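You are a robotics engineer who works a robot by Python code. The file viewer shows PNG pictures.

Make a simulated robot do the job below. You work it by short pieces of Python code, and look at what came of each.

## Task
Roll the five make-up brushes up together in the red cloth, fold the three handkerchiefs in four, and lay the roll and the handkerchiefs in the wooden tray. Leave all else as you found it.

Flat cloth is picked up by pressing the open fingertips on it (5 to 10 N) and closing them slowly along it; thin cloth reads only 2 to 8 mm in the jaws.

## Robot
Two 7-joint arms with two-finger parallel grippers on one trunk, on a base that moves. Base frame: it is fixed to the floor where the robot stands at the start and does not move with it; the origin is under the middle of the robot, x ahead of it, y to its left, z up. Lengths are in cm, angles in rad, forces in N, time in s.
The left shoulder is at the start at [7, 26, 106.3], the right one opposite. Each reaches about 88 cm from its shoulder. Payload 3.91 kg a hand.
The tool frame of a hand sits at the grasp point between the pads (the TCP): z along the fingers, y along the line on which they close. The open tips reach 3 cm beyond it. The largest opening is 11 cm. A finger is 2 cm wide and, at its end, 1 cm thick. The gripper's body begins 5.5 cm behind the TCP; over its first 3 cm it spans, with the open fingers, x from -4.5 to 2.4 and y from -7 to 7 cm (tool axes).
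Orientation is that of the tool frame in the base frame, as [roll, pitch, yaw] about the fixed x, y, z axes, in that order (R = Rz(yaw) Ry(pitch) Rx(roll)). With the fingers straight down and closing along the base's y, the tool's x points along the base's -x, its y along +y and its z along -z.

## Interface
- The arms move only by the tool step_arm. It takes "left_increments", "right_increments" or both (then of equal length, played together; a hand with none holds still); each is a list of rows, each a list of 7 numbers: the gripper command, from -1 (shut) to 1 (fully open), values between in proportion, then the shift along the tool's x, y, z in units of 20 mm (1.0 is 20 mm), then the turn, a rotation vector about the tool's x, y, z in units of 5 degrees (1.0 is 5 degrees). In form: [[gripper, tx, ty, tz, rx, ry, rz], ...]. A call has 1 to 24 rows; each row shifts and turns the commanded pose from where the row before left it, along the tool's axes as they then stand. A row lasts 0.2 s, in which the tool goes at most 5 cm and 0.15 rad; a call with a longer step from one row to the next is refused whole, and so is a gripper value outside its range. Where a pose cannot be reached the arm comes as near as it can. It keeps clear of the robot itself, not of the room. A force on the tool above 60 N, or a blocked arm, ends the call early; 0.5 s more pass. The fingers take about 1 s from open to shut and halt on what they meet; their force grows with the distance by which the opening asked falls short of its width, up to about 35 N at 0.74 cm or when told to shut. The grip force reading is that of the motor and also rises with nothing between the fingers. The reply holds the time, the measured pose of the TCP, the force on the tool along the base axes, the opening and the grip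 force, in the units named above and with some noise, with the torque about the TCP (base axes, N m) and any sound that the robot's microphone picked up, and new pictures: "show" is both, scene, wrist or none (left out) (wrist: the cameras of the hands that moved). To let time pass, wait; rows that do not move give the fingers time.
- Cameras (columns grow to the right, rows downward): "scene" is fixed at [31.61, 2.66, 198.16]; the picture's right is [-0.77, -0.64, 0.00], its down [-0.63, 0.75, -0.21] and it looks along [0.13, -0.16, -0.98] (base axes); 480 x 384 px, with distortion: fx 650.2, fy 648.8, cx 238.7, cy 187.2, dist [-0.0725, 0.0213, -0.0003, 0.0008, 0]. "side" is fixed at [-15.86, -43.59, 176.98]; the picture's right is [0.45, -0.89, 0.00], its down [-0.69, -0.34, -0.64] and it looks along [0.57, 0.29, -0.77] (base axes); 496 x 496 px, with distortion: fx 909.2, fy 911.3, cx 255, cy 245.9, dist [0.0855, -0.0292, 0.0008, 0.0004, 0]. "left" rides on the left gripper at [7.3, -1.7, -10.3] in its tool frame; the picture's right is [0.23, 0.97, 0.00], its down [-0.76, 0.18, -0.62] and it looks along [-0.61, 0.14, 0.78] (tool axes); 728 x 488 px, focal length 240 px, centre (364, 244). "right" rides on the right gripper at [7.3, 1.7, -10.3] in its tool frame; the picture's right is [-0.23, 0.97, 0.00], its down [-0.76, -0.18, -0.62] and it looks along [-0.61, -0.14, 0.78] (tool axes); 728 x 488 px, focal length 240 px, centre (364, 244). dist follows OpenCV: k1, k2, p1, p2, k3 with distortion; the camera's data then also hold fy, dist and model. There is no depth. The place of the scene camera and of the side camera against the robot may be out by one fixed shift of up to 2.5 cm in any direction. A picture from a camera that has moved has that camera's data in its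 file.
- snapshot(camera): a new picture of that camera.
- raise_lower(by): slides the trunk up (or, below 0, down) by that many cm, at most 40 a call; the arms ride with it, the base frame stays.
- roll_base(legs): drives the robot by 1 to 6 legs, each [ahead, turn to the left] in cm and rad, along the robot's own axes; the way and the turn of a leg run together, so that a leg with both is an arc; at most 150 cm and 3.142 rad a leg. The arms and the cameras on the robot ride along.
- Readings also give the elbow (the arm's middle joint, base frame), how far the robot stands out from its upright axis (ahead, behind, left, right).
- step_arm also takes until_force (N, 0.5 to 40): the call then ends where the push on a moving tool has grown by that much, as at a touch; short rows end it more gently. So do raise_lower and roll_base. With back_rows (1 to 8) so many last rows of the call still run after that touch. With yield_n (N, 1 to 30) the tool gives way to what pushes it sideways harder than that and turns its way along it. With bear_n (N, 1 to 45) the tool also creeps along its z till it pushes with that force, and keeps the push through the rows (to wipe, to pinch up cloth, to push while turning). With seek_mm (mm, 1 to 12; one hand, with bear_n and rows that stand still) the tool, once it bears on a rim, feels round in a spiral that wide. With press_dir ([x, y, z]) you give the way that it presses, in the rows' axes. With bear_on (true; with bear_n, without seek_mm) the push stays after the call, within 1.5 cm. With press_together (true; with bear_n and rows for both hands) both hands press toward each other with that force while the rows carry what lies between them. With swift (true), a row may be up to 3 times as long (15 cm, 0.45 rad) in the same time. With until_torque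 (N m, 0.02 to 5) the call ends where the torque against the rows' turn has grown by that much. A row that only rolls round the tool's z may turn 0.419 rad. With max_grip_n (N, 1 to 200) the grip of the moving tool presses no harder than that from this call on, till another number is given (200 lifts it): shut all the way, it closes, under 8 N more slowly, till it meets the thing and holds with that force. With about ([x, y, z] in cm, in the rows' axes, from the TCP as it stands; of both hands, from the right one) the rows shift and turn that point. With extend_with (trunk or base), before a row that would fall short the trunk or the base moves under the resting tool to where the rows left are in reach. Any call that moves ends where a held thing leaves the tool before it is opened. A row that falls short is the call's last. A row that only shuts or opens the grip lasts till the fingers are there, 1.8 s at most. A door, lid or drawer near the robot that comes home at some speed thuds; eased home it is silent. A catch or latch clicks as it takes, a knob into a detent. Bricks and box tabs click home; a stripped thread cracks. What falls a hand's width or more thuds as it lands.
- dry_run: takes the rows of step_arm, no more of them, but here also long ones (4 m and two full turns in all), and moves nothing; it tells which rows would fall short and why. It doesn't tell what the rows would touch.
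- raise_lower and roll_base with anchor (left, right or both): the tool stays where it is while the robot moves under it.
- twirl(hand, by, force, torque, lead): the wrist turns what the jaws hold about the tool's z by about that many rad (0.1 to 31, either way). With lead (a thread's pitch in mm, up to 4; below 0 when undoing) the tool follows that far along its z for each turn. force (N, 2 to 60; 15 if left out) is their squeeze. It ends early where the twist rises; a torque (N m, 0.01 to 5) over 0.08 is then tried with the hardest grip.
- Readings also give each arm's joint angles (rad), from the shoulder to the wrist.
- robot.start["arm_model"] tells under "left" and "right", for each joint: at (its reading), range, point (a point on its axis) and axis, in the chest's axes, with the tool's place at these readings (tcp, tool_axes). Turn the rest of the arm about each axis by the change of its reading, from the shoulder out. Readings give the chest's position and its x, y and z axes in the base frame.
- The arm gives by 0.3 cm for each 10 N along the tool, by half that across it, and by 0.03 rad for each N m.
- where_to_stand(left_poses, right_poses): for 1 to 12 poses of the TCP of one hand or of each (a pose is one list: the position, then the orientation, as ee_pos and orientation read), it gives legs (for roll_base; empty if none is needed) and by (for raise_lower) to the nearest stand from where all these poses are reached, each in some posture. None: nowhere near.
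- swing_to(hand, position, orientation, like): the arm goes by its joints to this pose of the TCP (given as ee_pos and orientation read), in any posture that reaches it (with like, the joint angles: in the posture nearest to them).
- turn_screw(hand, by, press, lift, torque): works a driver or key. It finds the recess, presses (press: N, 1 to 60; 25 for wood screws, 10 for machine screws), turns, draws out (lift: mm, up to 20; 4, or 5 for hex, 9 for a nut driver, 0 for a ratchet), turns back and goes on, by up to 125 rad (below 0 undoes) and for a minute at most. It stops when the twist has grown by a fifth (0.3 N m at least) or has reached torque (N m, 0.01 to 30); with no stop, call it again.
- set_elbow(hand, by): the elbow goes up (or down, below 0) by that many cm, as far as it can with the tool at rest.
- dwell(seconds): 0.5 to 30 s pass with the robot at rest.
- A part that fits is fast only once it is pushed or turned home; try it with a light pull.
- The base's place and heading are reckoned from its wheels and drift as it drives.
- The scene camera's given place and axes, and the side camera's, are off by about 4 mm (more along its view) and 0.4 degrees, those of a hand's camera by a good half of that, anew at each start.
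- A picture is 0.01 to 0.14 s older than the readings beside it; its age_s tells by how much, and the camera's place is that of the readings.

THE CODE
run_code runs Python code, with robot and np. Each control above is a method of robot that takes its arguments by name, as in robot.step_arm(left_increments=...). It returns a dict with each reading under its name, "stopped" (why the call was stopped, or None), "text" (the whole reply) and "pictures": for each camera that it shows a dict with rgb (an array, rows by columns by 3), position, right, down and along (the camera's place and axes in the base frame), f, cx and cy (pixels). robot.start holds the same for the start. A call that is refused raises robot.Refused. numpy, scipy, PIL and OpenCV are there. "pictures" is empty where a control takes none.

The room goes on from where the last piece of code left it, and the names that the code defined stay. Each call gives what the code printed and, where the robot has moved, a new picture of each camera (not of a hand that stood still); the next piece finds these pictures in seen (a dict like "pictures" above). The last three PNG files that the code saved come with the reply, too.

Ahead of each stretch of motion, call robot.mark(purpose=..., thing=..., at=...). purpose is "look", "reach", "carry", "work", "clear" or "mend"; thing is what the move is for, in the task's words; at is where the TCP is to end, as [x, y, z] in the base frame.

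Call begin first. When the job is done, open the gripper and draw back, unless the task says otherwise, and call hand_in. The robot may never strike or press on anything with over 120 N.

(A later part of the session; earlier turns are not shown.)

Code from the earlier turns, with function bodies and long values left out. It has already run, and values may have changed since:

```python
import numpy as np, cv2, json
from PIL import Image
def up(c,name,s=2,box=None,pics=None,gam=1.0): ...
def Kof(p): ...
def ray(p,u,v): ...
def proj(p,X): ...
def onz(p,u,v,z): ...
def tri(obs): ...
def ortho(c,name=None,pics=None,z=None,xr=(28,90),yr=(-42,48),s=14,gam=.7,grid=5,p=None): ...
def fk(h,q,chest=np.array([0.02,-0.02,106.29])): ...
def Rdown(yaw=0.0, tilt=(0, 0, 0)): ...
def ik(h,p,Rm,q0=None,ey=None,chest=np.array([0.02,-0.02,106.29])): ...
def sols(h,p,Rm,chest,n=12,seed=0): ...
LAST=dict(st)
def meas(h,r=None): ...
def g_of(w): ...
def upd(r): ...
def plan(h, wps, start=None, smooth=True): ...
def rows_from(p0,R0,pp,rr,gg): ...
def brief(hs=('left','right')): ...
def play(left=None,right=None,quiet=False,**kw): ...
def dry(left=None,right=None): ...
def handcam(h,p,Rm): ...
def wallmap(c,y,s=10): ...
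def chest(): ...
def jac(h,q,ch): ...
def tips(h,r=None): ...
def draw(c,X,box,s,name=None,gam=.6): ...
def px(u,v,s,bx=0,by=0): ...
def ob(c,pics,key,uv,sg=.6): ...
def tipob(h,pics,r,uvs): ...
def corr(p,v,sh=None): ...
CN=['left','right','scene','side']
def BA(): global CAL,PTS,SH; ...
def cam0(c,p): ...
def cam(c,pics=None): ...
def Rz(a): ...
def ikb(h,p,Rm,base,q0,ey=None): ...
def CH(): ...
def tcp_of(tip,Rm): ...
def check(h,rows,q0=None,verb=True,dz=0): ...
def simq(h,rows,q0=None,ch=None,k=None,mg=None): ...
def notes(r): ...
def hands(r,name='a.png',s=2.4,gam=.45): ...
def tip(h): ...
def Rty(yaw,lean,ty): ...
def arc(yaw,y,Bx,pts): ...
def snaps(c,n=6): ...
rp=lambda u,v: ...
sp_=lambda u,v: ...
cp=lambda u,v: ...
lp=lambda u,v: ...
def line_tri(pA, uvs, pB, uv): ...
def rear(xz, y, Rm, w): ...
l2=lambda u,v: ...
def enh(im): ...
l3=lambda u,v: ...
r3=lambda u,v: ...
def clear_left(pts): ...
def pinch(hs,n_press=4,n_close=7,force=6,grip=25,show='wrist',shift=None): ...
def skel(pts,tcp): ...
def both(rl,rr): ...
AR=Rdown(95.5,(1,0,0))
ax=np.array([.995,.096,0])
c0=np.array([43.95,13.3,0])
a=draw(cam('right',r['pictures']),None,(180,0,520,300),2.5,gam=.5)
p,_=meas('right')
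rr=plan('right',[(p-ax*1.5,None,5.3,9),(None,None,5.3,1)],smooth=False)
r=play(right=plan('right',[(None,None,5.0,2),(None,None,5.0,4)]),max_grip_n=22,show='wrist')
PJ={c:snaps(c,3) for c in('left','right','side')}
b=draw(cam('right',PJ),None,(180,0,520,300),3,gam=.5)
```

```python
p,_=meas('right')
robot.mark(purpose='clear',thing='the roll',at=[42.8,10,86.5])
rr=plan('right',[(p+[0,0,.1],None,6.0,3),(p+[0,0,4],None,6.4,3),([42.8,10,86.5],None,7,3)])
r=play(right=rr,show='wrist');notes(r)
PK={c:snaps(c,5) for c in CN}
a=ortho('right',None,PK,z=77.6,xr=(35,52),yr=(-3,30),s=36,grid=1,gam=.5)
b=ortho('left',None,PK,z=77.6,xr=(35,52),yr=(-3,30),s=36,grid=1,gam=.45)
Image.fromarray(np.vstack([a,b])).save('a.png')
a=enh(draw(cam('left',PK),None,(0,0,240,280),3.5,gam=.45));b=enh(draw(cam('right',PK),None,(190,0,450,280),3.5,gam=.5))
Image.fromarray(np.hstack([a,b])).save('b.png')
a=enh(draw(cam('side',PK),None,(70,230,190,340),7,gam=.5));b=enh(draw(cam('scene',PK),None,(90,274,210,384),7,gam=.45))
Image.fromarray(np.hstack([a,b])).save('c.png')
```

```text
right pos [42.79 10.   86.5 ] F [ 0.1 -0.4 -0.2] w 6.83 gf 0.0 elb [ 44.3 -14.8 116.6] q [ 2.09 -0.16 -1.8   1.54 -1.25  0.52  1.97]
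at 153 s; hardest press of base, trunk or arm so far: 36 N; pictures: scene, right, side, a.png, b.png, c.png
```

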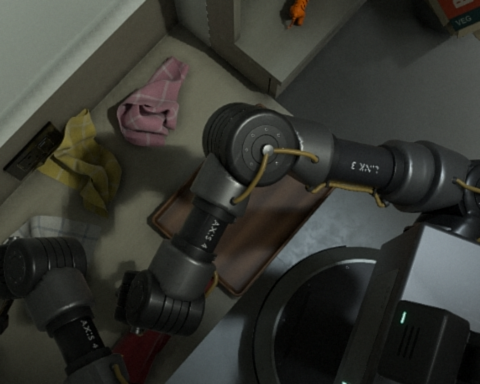

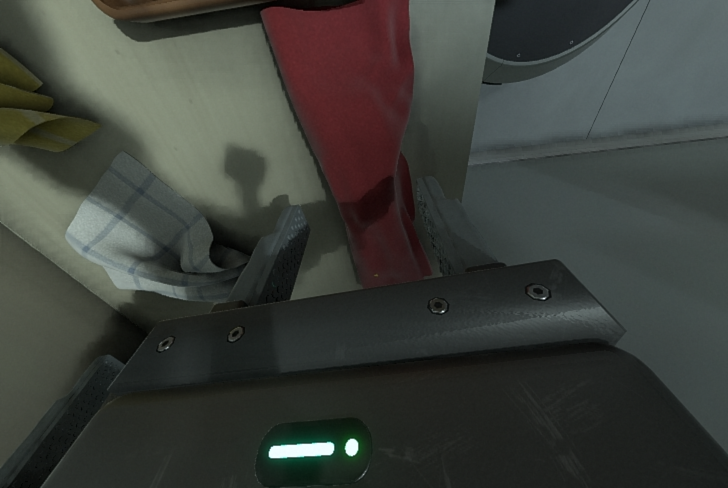

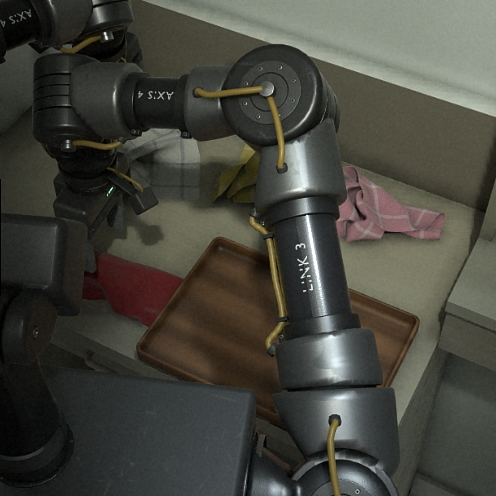

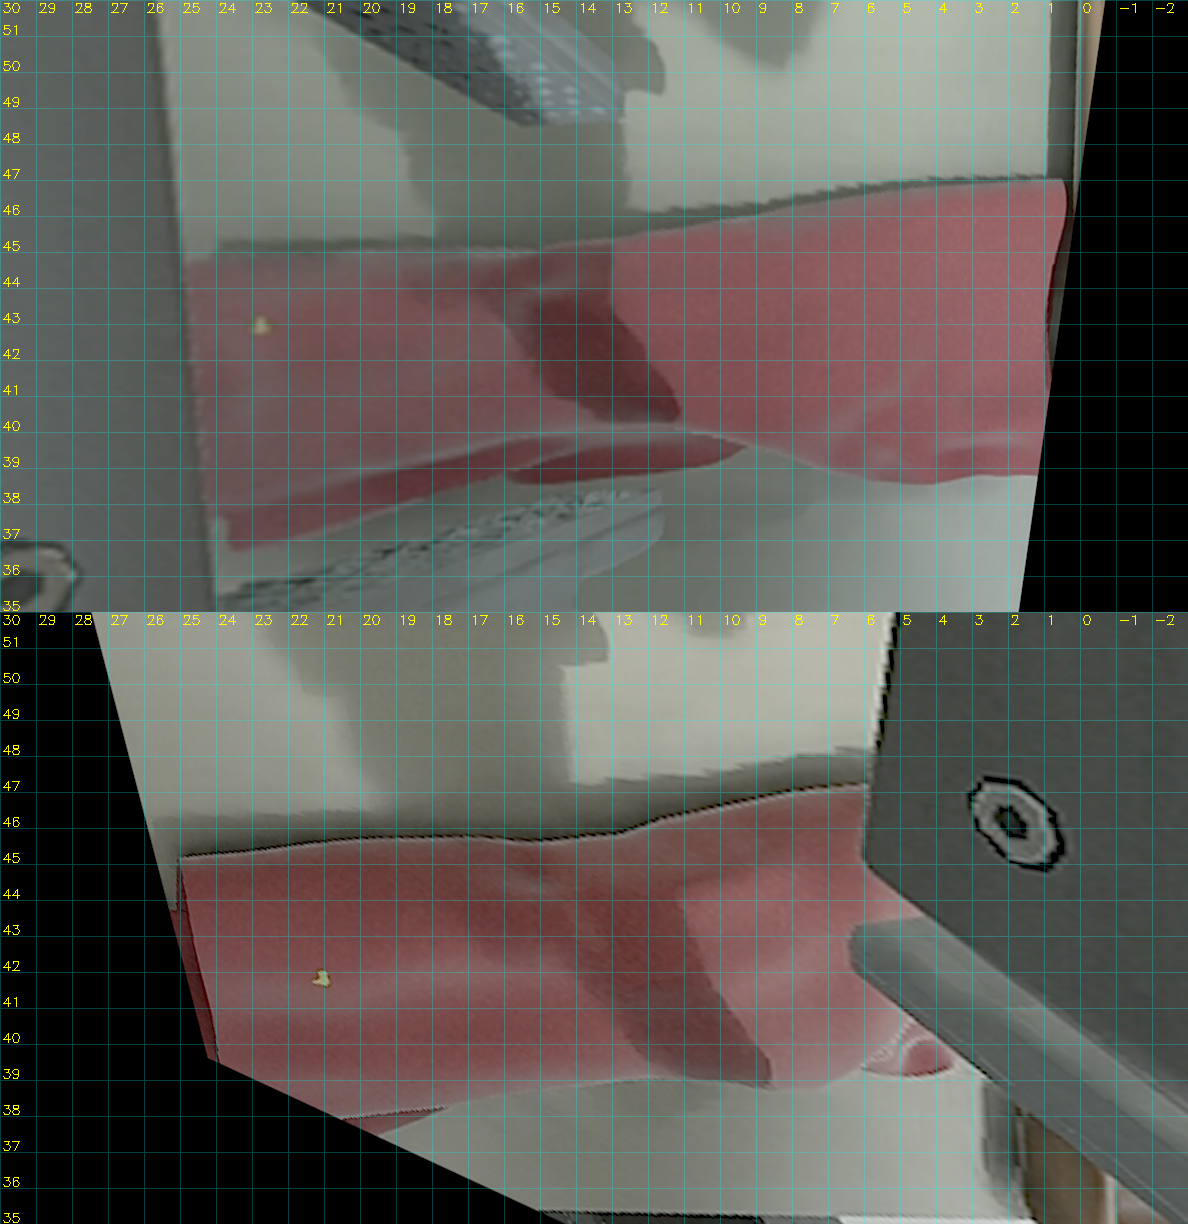

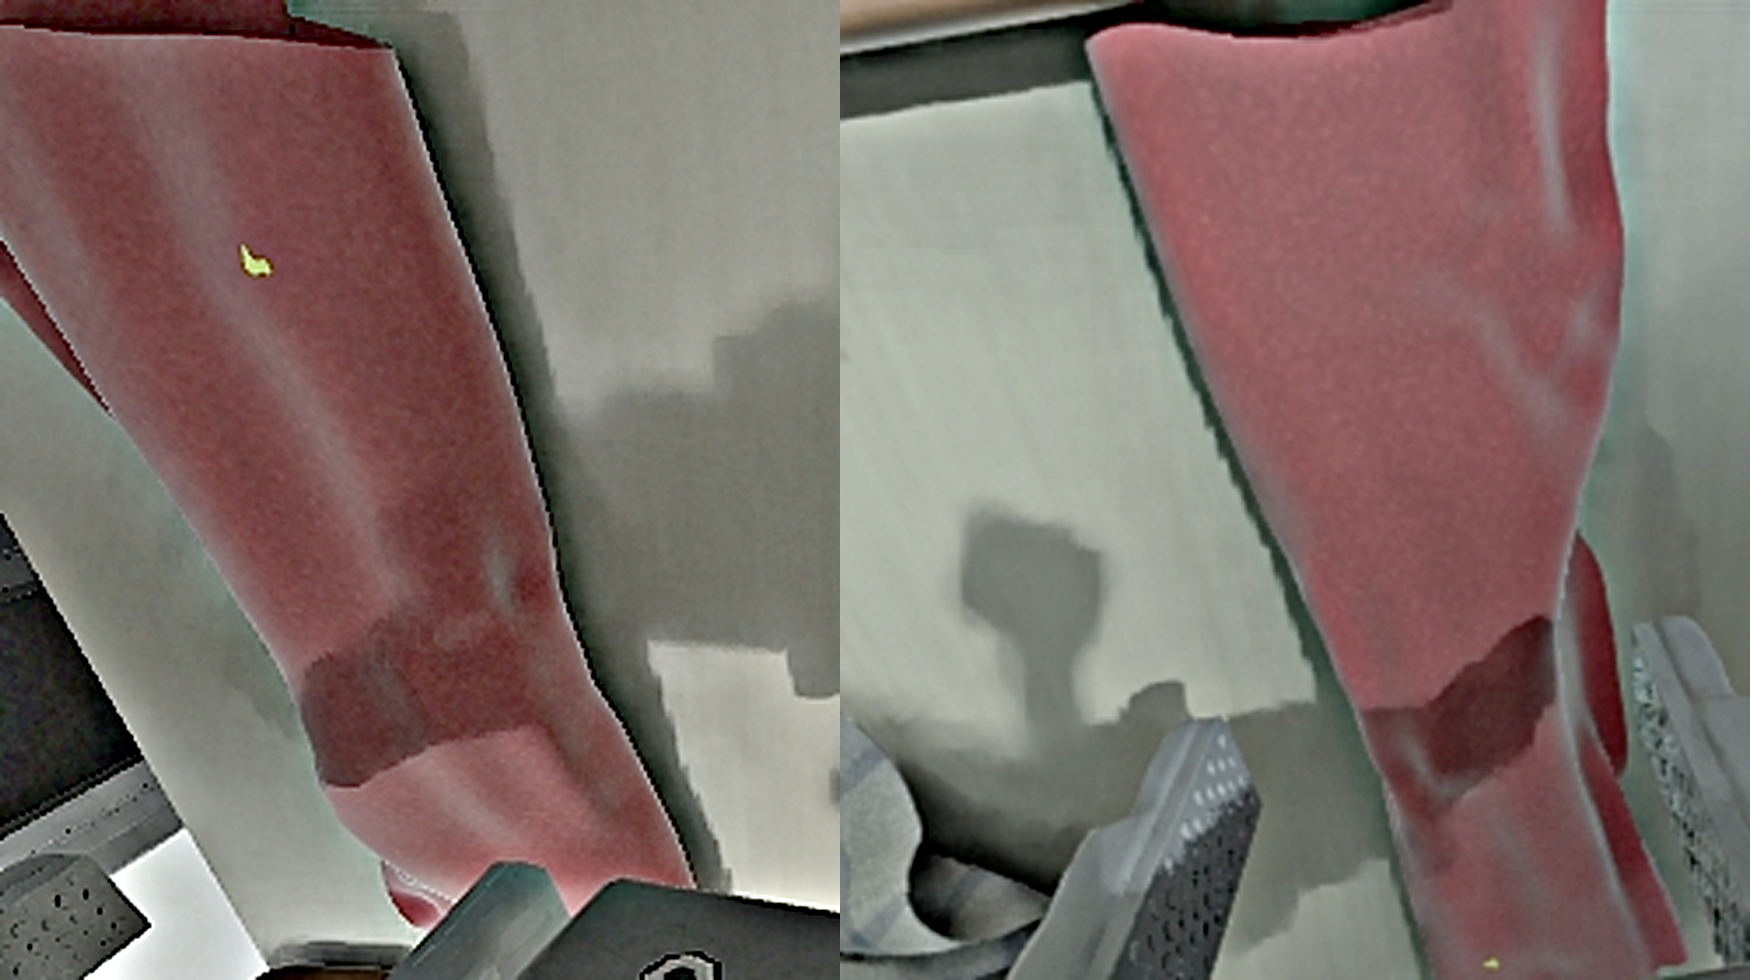

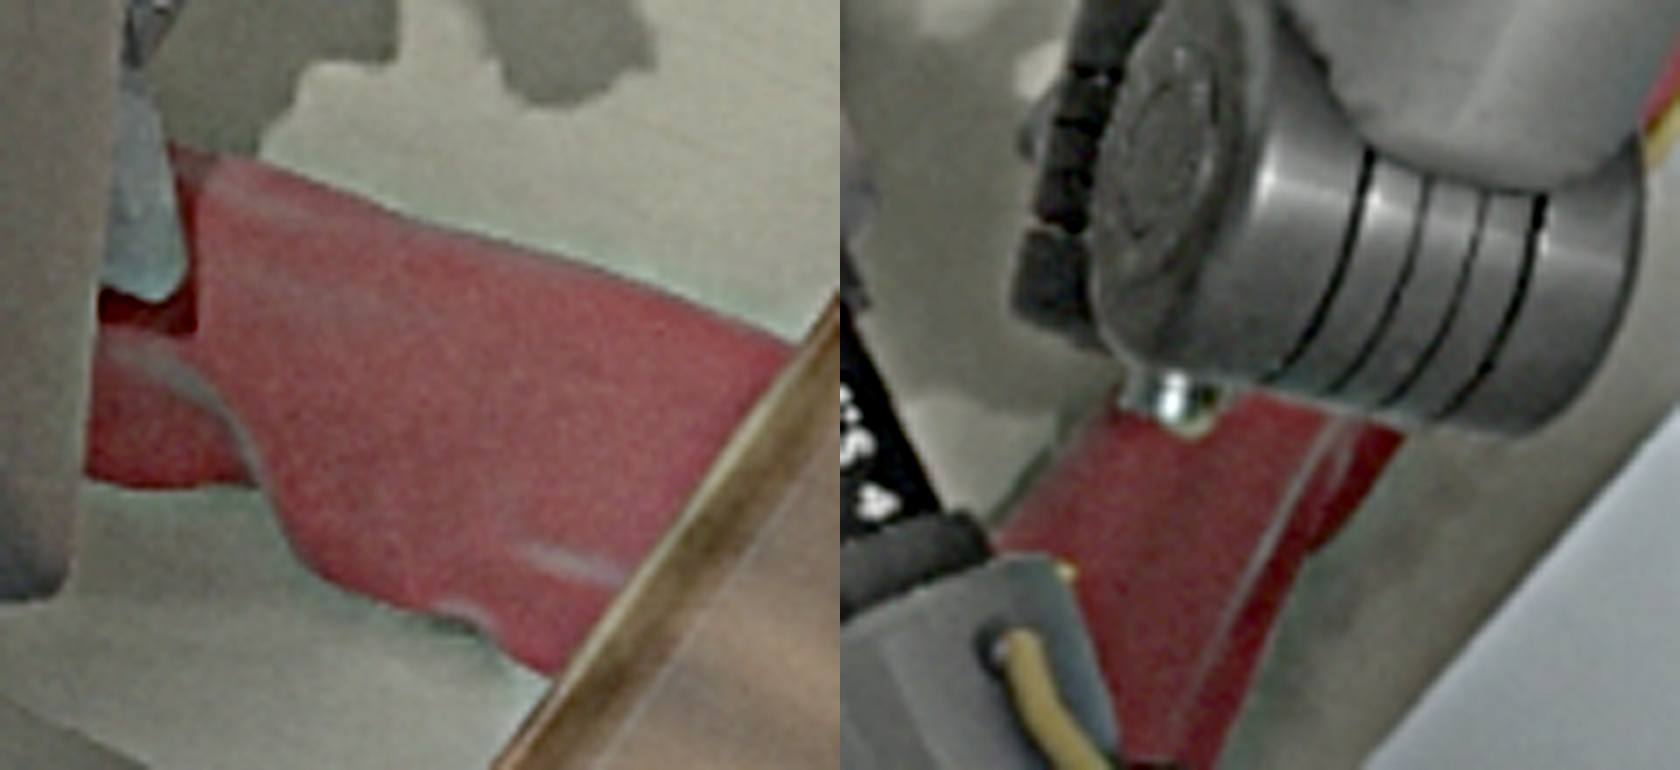

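```python
print('yellow',tri([(cam('right',PK),*px(1492-840,964,3.5,190,0)),(cam('left',PK),*px(256,262,3.5)),(cam('scene',PK),*px(1068-840,572,7,90,274))]))
AL=Rdown(-86,(15,0,0));AR=Rdown(92,(0,0,0))
rl=plan('left',[([54,20,88.5],Rdown(-88,(8,-3,0)),7,4),(tcp_of([41.2,24.0,81],AL),AL,10,8)])
rr=plan('right',[(tcp_of([42.9,2.5,80.5],AR),AR,9.7,7)])
if both(rl,rr):
    robot.mark(purpose='reach',thing='the two ends of the roll',at=[42.9,2.5,79.4])
    r=play(rl,rr,show='wrist');notes(r)
    PK={c:snaps(c,4) for c in('left','right')};hands({'pictures':PK})
    a=ortho('right',None,PK,z=77,xr=(34,52),yr=(-2,14),s=40,grid=1,gam=.5)
    b=ortho('left',None,PK,z=77,xr=(34,52),yr=(14,30),s=40,grid=1,gam=.45)
    Image.fromarray(np.hstack([b,a])).save('b.png')
```

```text
yellow (array([42.79, 21.39, 78.92]), [0.04, 0.04, 0.07])
left: end elbow [ 26.28  32.03 120.16] q [ 2.23  0.26 -2.17  2.   -1.22  0.35  1.31] err 0.00 elbow ymax/xmax 32.3/32.4 gaps wall/dryer [2.59 3.67]
right: end elbow [ 47.78 -20.52 116.1 ] q [ 2.06  0.01 -1.82  1.85 -1.2   0.41  2.15] err 0.00 elbow ymax/xmax -15.4/47.8
arm-arm min 12.1 end 14.6
dry: every row is in reach
left pos [41.2  23.24 83.95] F [0.1 0.3 0.4] w 10.0 gf 0.0 elb [ 26.3  32.1 120.1] q [ 2.23  0.26 -2.17  1.99 -1.23  0.35  1.3 ]
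right pos [42.94  2.44 83.5 ] F [ 0.5 -0.6 -0.4] w 9.74 gf 0.0 elb [ 48.1 -20.5 115.5] q [ 2.04  0.01 -1.79  1.84 -1.24  0.4   2.14]
at 156 s; hardest press of base, trunk or arm so far: 36 N; pictures: scene, right, left, side, a.png, b.png
```

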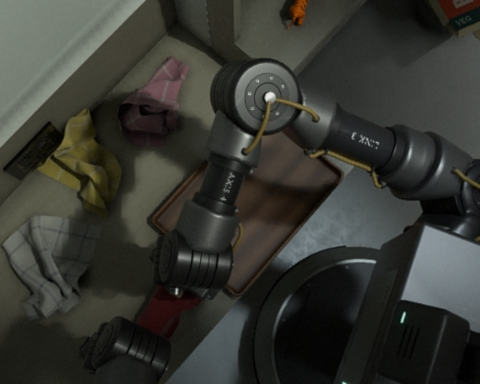

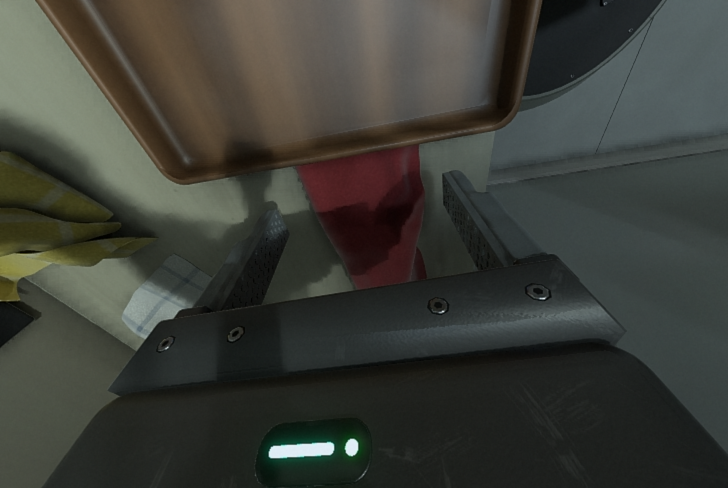

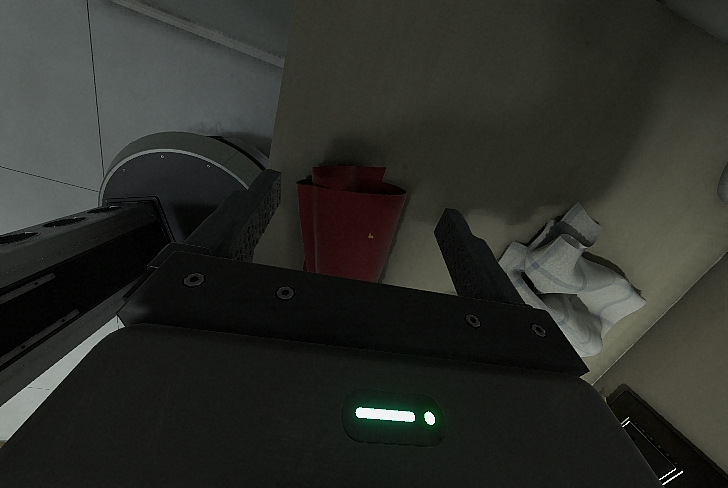

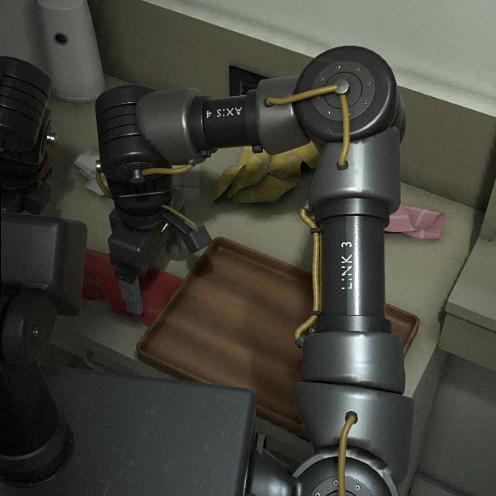

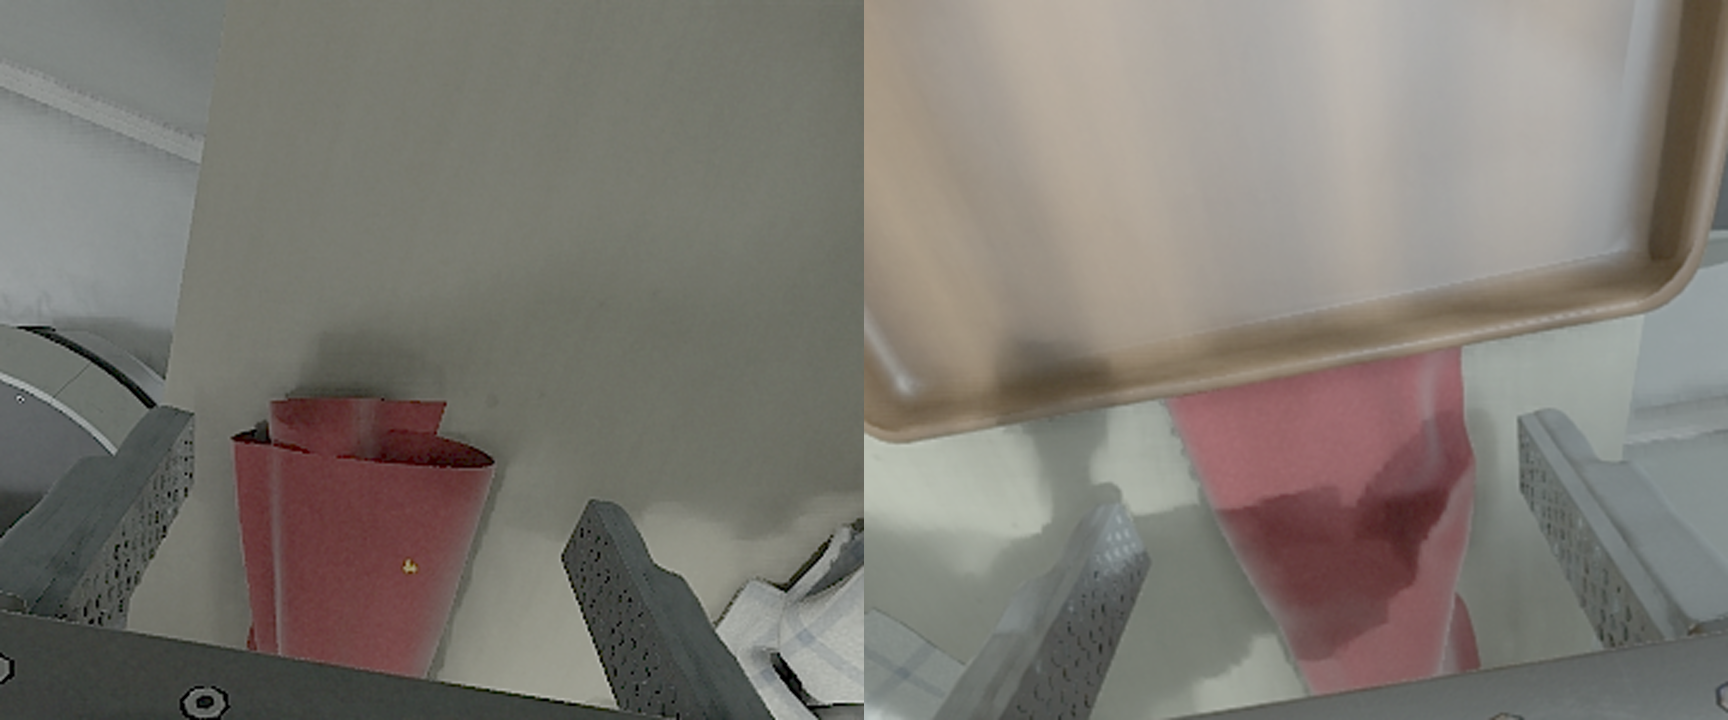

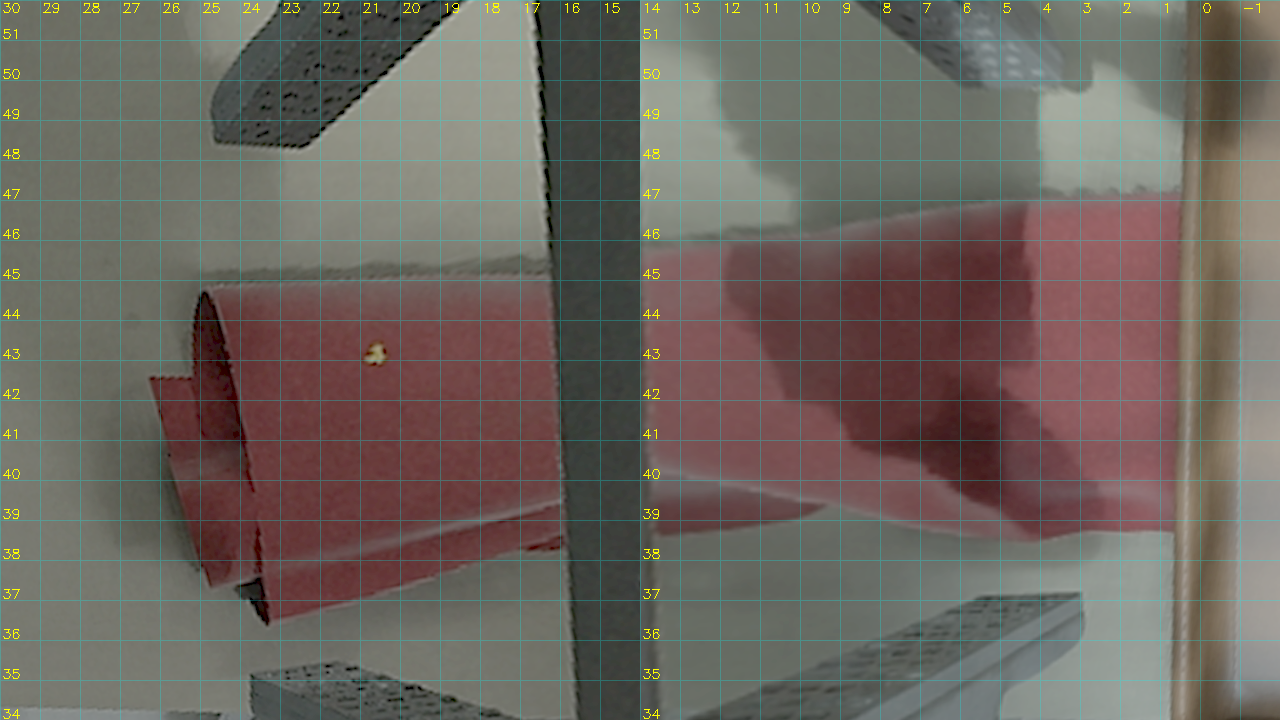

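```python
rl=plan('left',[(tcp_of([41.0,23.7,76.6],AL),AL,10,6)])
rr=plan('right',[(tcp_of([42.9,2.6,76.35],AR),AR,9.7,6)])
r=play(rl,rr,until_force=5);notes(r)
rl=plan('left',[(None,None,0,12),(None,None,0,2)]);rr=plan('right',[(None,None,0,12),(None,None,0,2)])
r=play(rl,rr,max_grip_n=25,show='wrist');notes(r)
if min(LAST['left_finger_force'],LAST['right_finger_force'])<8:
    r=play([[-1,0,0,0,0,0,0]]*4,[[-1,0,0,0,0,0,0]]*4,max_grip_n=25,show='wrist');notes(r)
PK={c:snaps(c,4) for c in CN};hands({'pictures':PK})
a=enh(draw(cam('side',PK),None,(70,230,190,340),7,gam=.5));b=enh(draw(cam('scene',PK),None,(90,274,210,384),7,gam=.45))
Image.fromarray(np.hstack([a,b])).save('c.png')
```

```text
left pos [41.01 22.91 79.46] F [0.2 0.3 0.3] w 10.0 gf 0.2 elb [ 28.4  32.2 117.1] q [ 2.13  0.25 -2.19  2.01 -1.2   0.24  1.36]
right pos [42.89  2.62 79.37] F [ 0.3 -0.2 -0.2] w 9.74 gf 0.0 elb [ 49.1 -19.6 112.5] q [ 1.96 -0.   -1.83  1.85 -1.22  0.3   2.15]
left pos [41.02 22.92 79.53] F [ 0.3 -1.3  0.9] w 0.46 gf 23.5 elb [ 28.2  32.5 117.1] q [ 2.13  0.26 -2.18  2.02 -1.2   0.24  1.35]
right pos [42.89  2.67 79.4 ] F [0.1 1.  0.1] w 0.49 gf 22.3 elb [ 49.  -19.6 112.8] q [ 1.97 -0.   -1.84  1.85 -1.2   0.31  2.16]
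at 173 s; hardest press of base, trunk or arm so far: 36 N; pictures: scene, right, left, side, a.png, c.png
```

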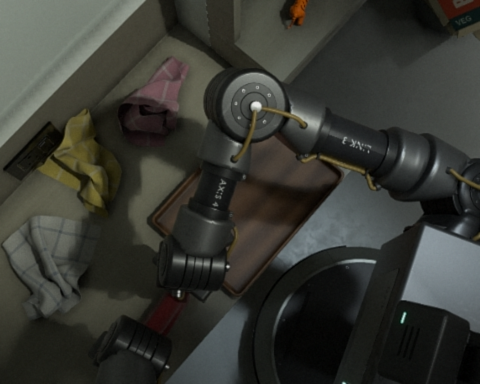

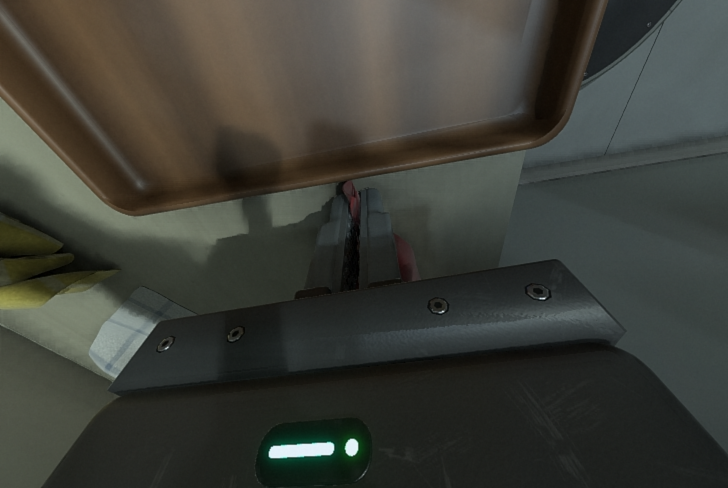

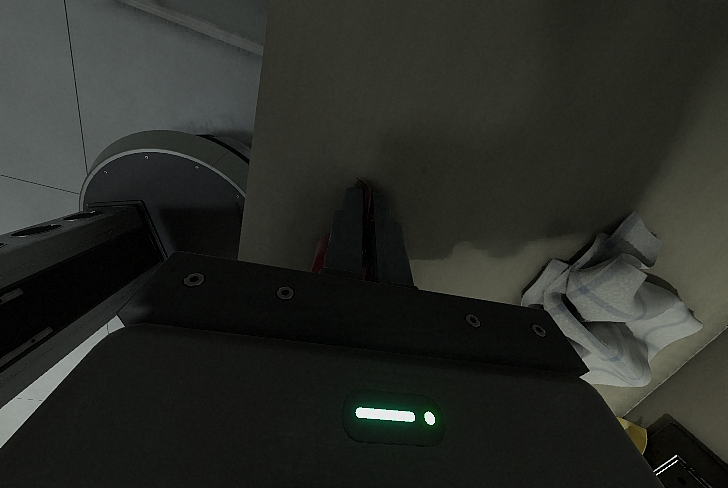

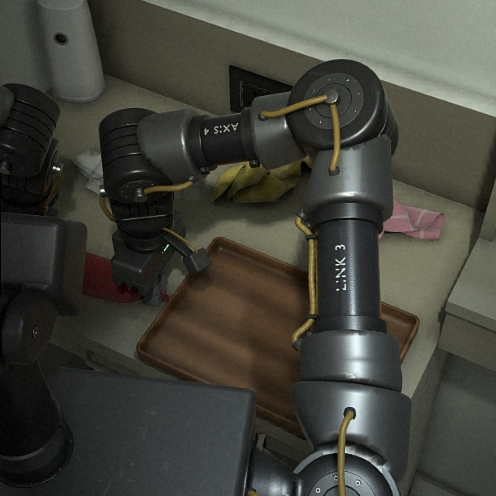

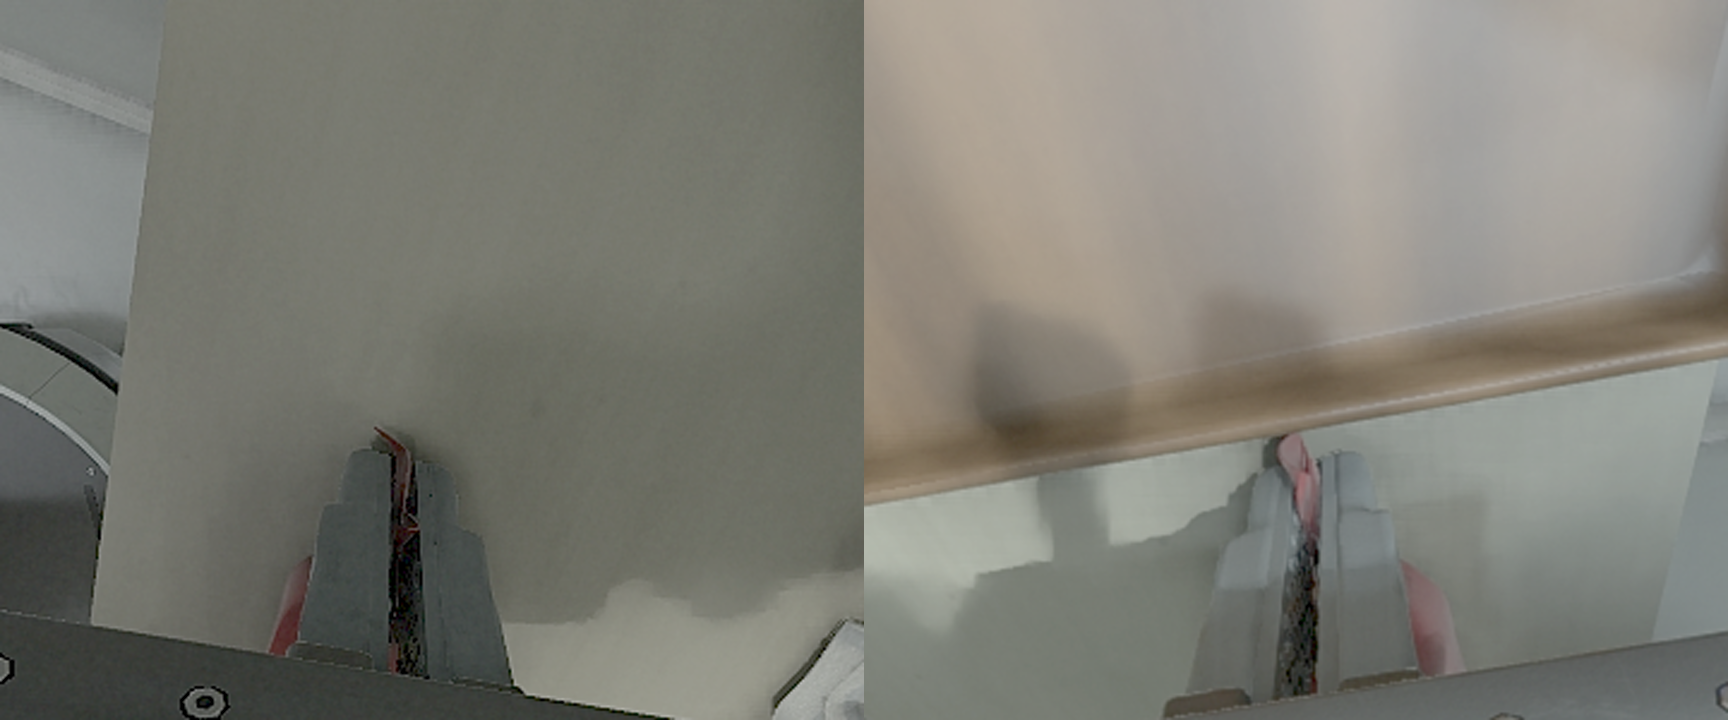

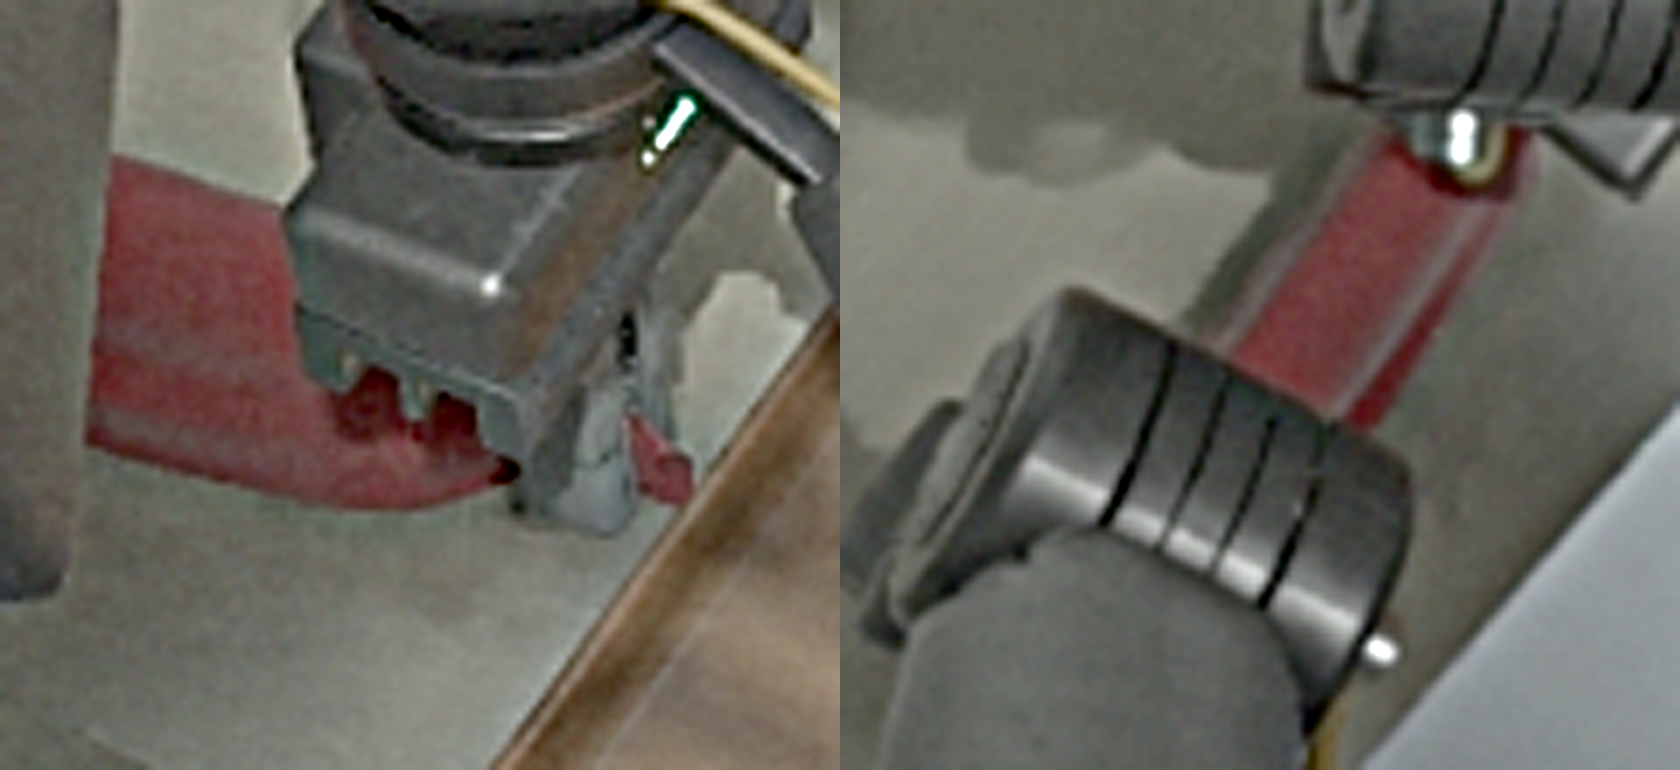

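```python
tl,tr=tip('left'),tip('right');print(tl,tr,np.linalg.norm(tl-tr))
robot.mark(purpose='carry',thing='the roll',at=[49.8,-26,80.2])
A1=Rdown(-86,(13,0,0));B1=Rdown(92,(0,0,0))
rl=plan('left',[(tcp_of(tl+[.1,-.1,2.5],AL),AL,0,5),(tcp_of(tl+[1,-2.1,5.6],A1),A1,0,5)])
rr=plan('right',[(tcp_of(tr+[.1,0,2.5],AR),AR,0,5),(tcp_of(tr+[.8,-1.9,5.6],B1),B1,0,5)])
if both(rl,rr):
    r=play(rl,rr,show='wrist');notes(r)
    PK={c:snaps(c,4) for c in CN};hands({'pictures':PK})
    a=enh(draw(cam('side',PK),None,(70,210,200,330),6,gam=.5));b=enh(draw(cam('scene',PK),None,(90,264,220,384),6,gam=.45))
    Image.fromarray(np.hstack([a,b])).save('c.png')
```

```text
[41.04 23.69 76.63] [42.89  2.68 76.4 ] 21.092191169507036
left: end elbow [ 26.46  30.81 120.86] q [ 2.24  0.23 -2.14  1.96 -1.2   0.4   1.32] err 0.00 elbow ymax/xmax 32.5/28.1 gaps wall/dryer [2.36 5.9 ]
right: end elbow [ 47.96 -22.53 117.2 ] q [ 2.1   0.06 -1.81  1.88 -1.21  0.44  2.13] err 0.00 elbow ymax/xmax -19.6/49.0
arm-arm min 14.1 end 14.9
dry: every row is in reach
left pos [42.08 20.95 85.09] F [ 0.1  0.2 -0.3] w 0.46 gf 22.8 elb [ 26.7  30.8 120.6] q [ 2.24  0.23 -2.13  1.96 -1.22  0.4   1.31]
right pos [43.69  0.79 84.92] F [ 0.3 -0.4 -0.8] w 0.49 gf 21.7 elb [ 47.6 -22.5 117.8] q [ 2.12  0.06 -1.84  1.89 -1.17  0.45  2.14]
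at 176 s; hardest press of base, trunk or arm so far: 36 N; pictures: scene, right, left, side, a.png, c.png
```

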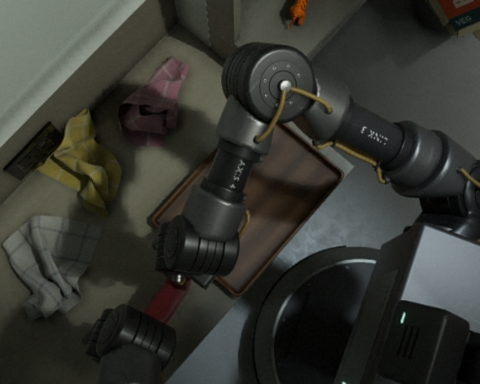

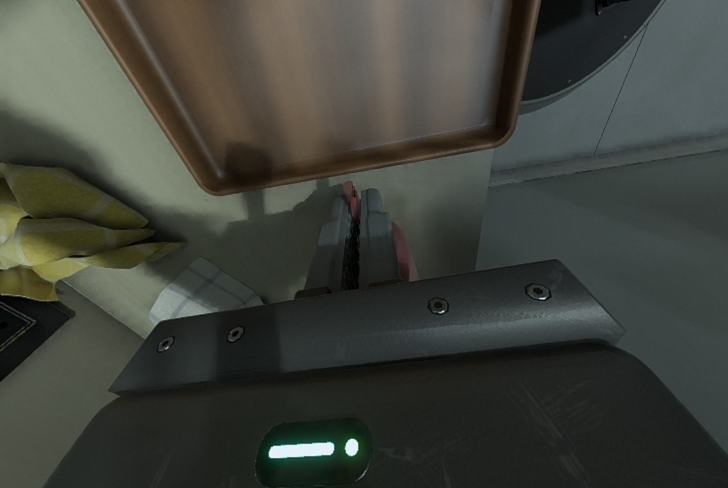

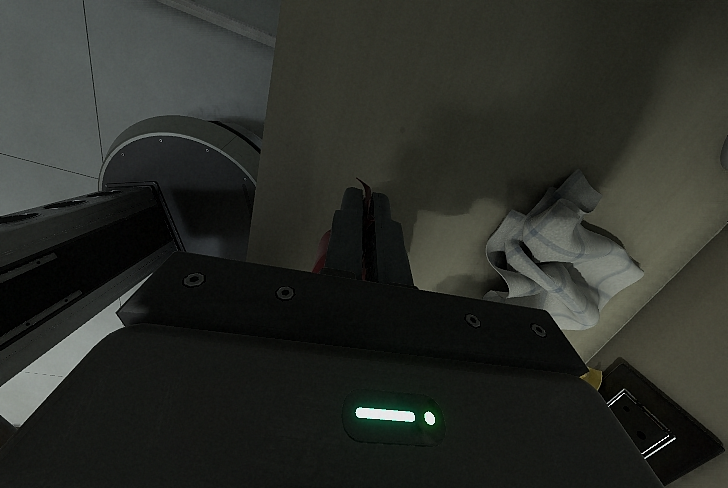

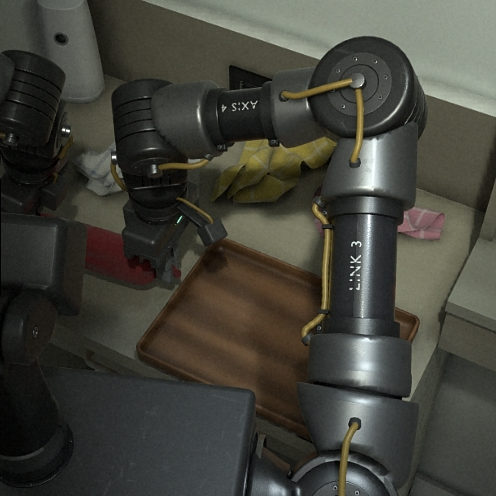

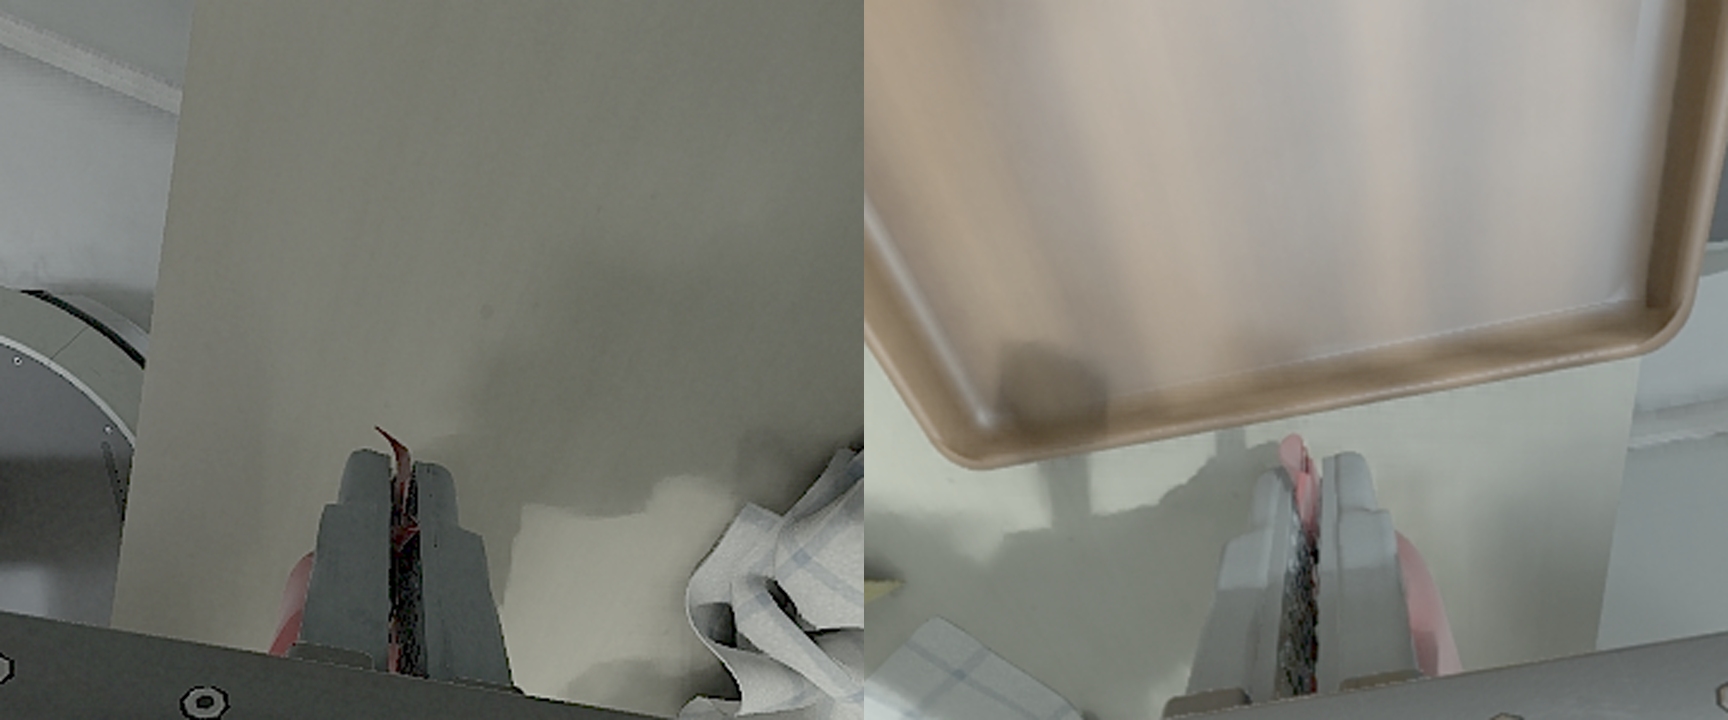

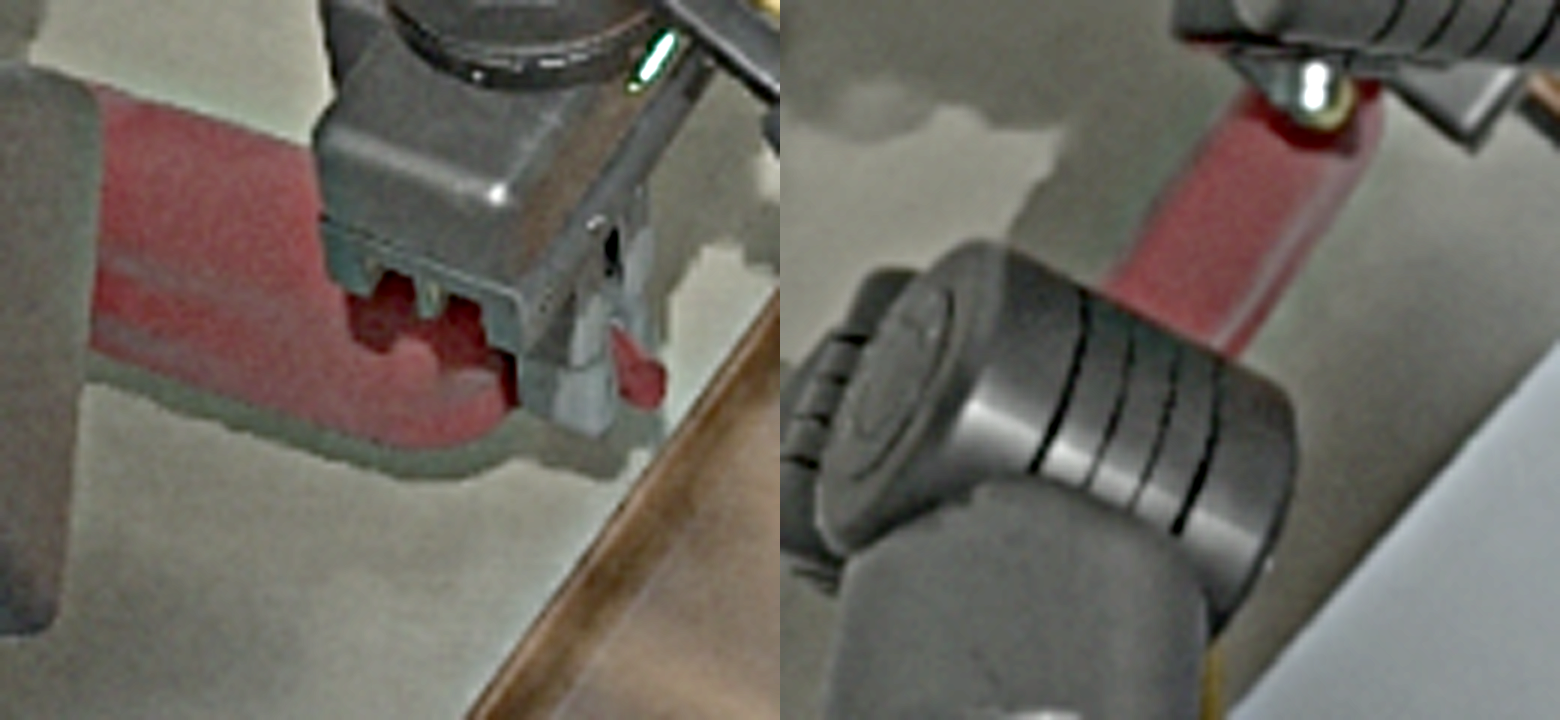

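```python
tl,tr=tip('left'),tip('right');D_=np.linalg.norm((tl-tr)[:2]);print(D_)
def pair(c,ang,z,ty,ll,lr):
    d=np.array([-np.sin(np.radians(ang)),np.cos(np.radians(ang)),0])*D_/2;c=np.array([c[0],c[1],z])
    A=Rty(-90+ang,ll,ty);B=Rty(90+ang,lr,ty)
    return (tcp_of(c+d+[0,0,.15],A),A),(tcp_of(c-d,B),B)
W_=[((46,1,),2,82.4,-5,10,0,6),((50.5,-12),-.5,82.0,-18,7,-3,7),((51.8,-15.3),-.7,79.6,-26,6,-4,5)]
rl=plan('left',[(*pair(*w[:6])[0],0,w[6]) for w in W_]);rr=plan('right',[(*pair(*w[:6])[1],0,w[6]) for w in W_])
if both(rl,rr):
    r=play(rl,rr,show='wrist');notes(r)
    PK={c:snaps(c,3) for c in CN};hands({'pictures':PK})
    a=draw(cam('side',PK),None,(170,200,450,420),3,gam=.6);b=draw(cam('scene',PK),None,(130,80,350,300),3,gam=.5)
    Image.fromarray(np.hstack([a,b])).save('c.png')
```

```text
20.919301346053366
left: end elbow [ 33.06  12.18 116.79] q [ 2.14 -0.29 -1.93  1.72 -1.13  0.02  1.69] err 0.00 elbow ymax/xmax 30.7/33.1 gaps wall/dryer [4.21 6.77]
right: end elbow [ 45.75 -38.85 122.83] q [ 2.38  0.44 -2.39  2.51 -1.09 -0.18  2.2 ] err 1.66 elbow ymax/xmax -22.9/48.8
arm-arm min 14.5 end 14.5
dry: right hand would fall short: row 16, 17 (row 16: joint 3, 4 at its end (1 is at the shoulder); short by 0.5 cm and 0.017 rad; the last pose is in reach with the trunk moved by -10.0 cm; with extend_with the robot looks for a place from which the rows are in reach)
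at 176 s; hardest press of base, trunk or arm so far: 36 N; pictures: scene, side
```

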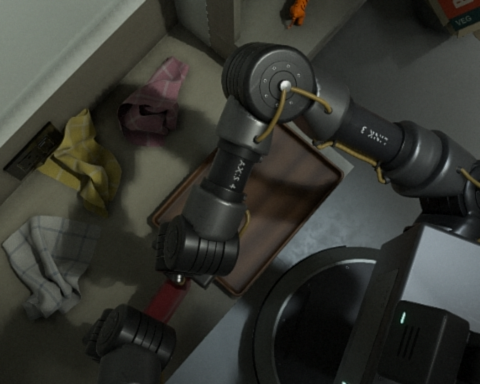

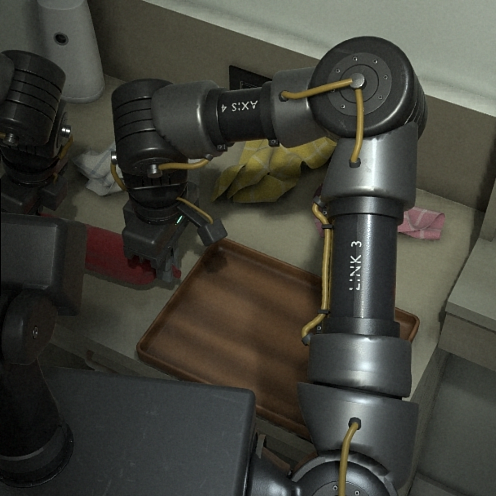

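```python
W_=[((46,1,),2,82.4,-4,10,0,6),((50.5,-12),-.5,82.0,-13,6,-5,7),((51.6,-15.3),-.7,79.6,-18,3,-8,5)]
W2=[((50.3,-15.3),-.7,77.5,-18,3,-8,5)]
rl=plan('left',[(*pair(*w[:6])[0],0,w[6]) for w in W_+W2]);rr=plan('right',[(*pair(*w[:6])[1],0,w[6]) for w in W_+W2])
if both(rl,rr):
    rl=plan('left',[(*pair(*w[:6])[0],0,w[6]) for w in W_]);rr=plan('right',[(*pair(*w[:6])[1],0,w[6]) for w in W_])
    r=play(rl,rr,show='wrist');notes(r)
    PK={c:snaps(c,3) for c in CN};hands({'pictures':PK})
    a=draw(cam('side',PK),None,(170,200,450,420),3,gam=.6);b=draw(cam('scene',PK),None,(130,80,350,300),3,gam=.5)
    Image.fromarray(np.hstack([a,b])).save('c.png')
```

```text
left: end elbow [ 34.12  14.17 114.93] q [ 2.07 -0.25 -1.91  1.69 -1.12  0.11  1.61] err 0.00 elbow ymax/xmax 30.7/34.1 gaps wall/dryer [4.24 6.72]
right: end elbow [ 48.56 -39.32 118.87] q [ 2.24  0.48 -2.22  2.51 -1.24 -0.04  2.23] err 0.00 elbow ymax/xmax -22.9/48.9
arm-arm min 15.0 end 15.1
dry: every row is in reach
left pos [50.8  -5.02 82.65] F [ 0.5 -0.4 -0.7] w 0.46 gf 22.7 elb [ 33.2  13.7 116.9] q [ 2.13 -0.26 -1.94  1.64 -1.07  0.19  1.59]
right pos [ 50.5  -25.43  82.55] F [-0.3 -0.2 -0.7] w 0.49 gf 21.6 elb [ 47.5 -40.8 120.1] q [ 2.29  0.51 -2.2   2.47 -1.25  0.03  2.15]
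at 185 s; hardest press of base, trunk or arm so far: 36 N; pictures: scene, right, left, side, a.png, c.png
```

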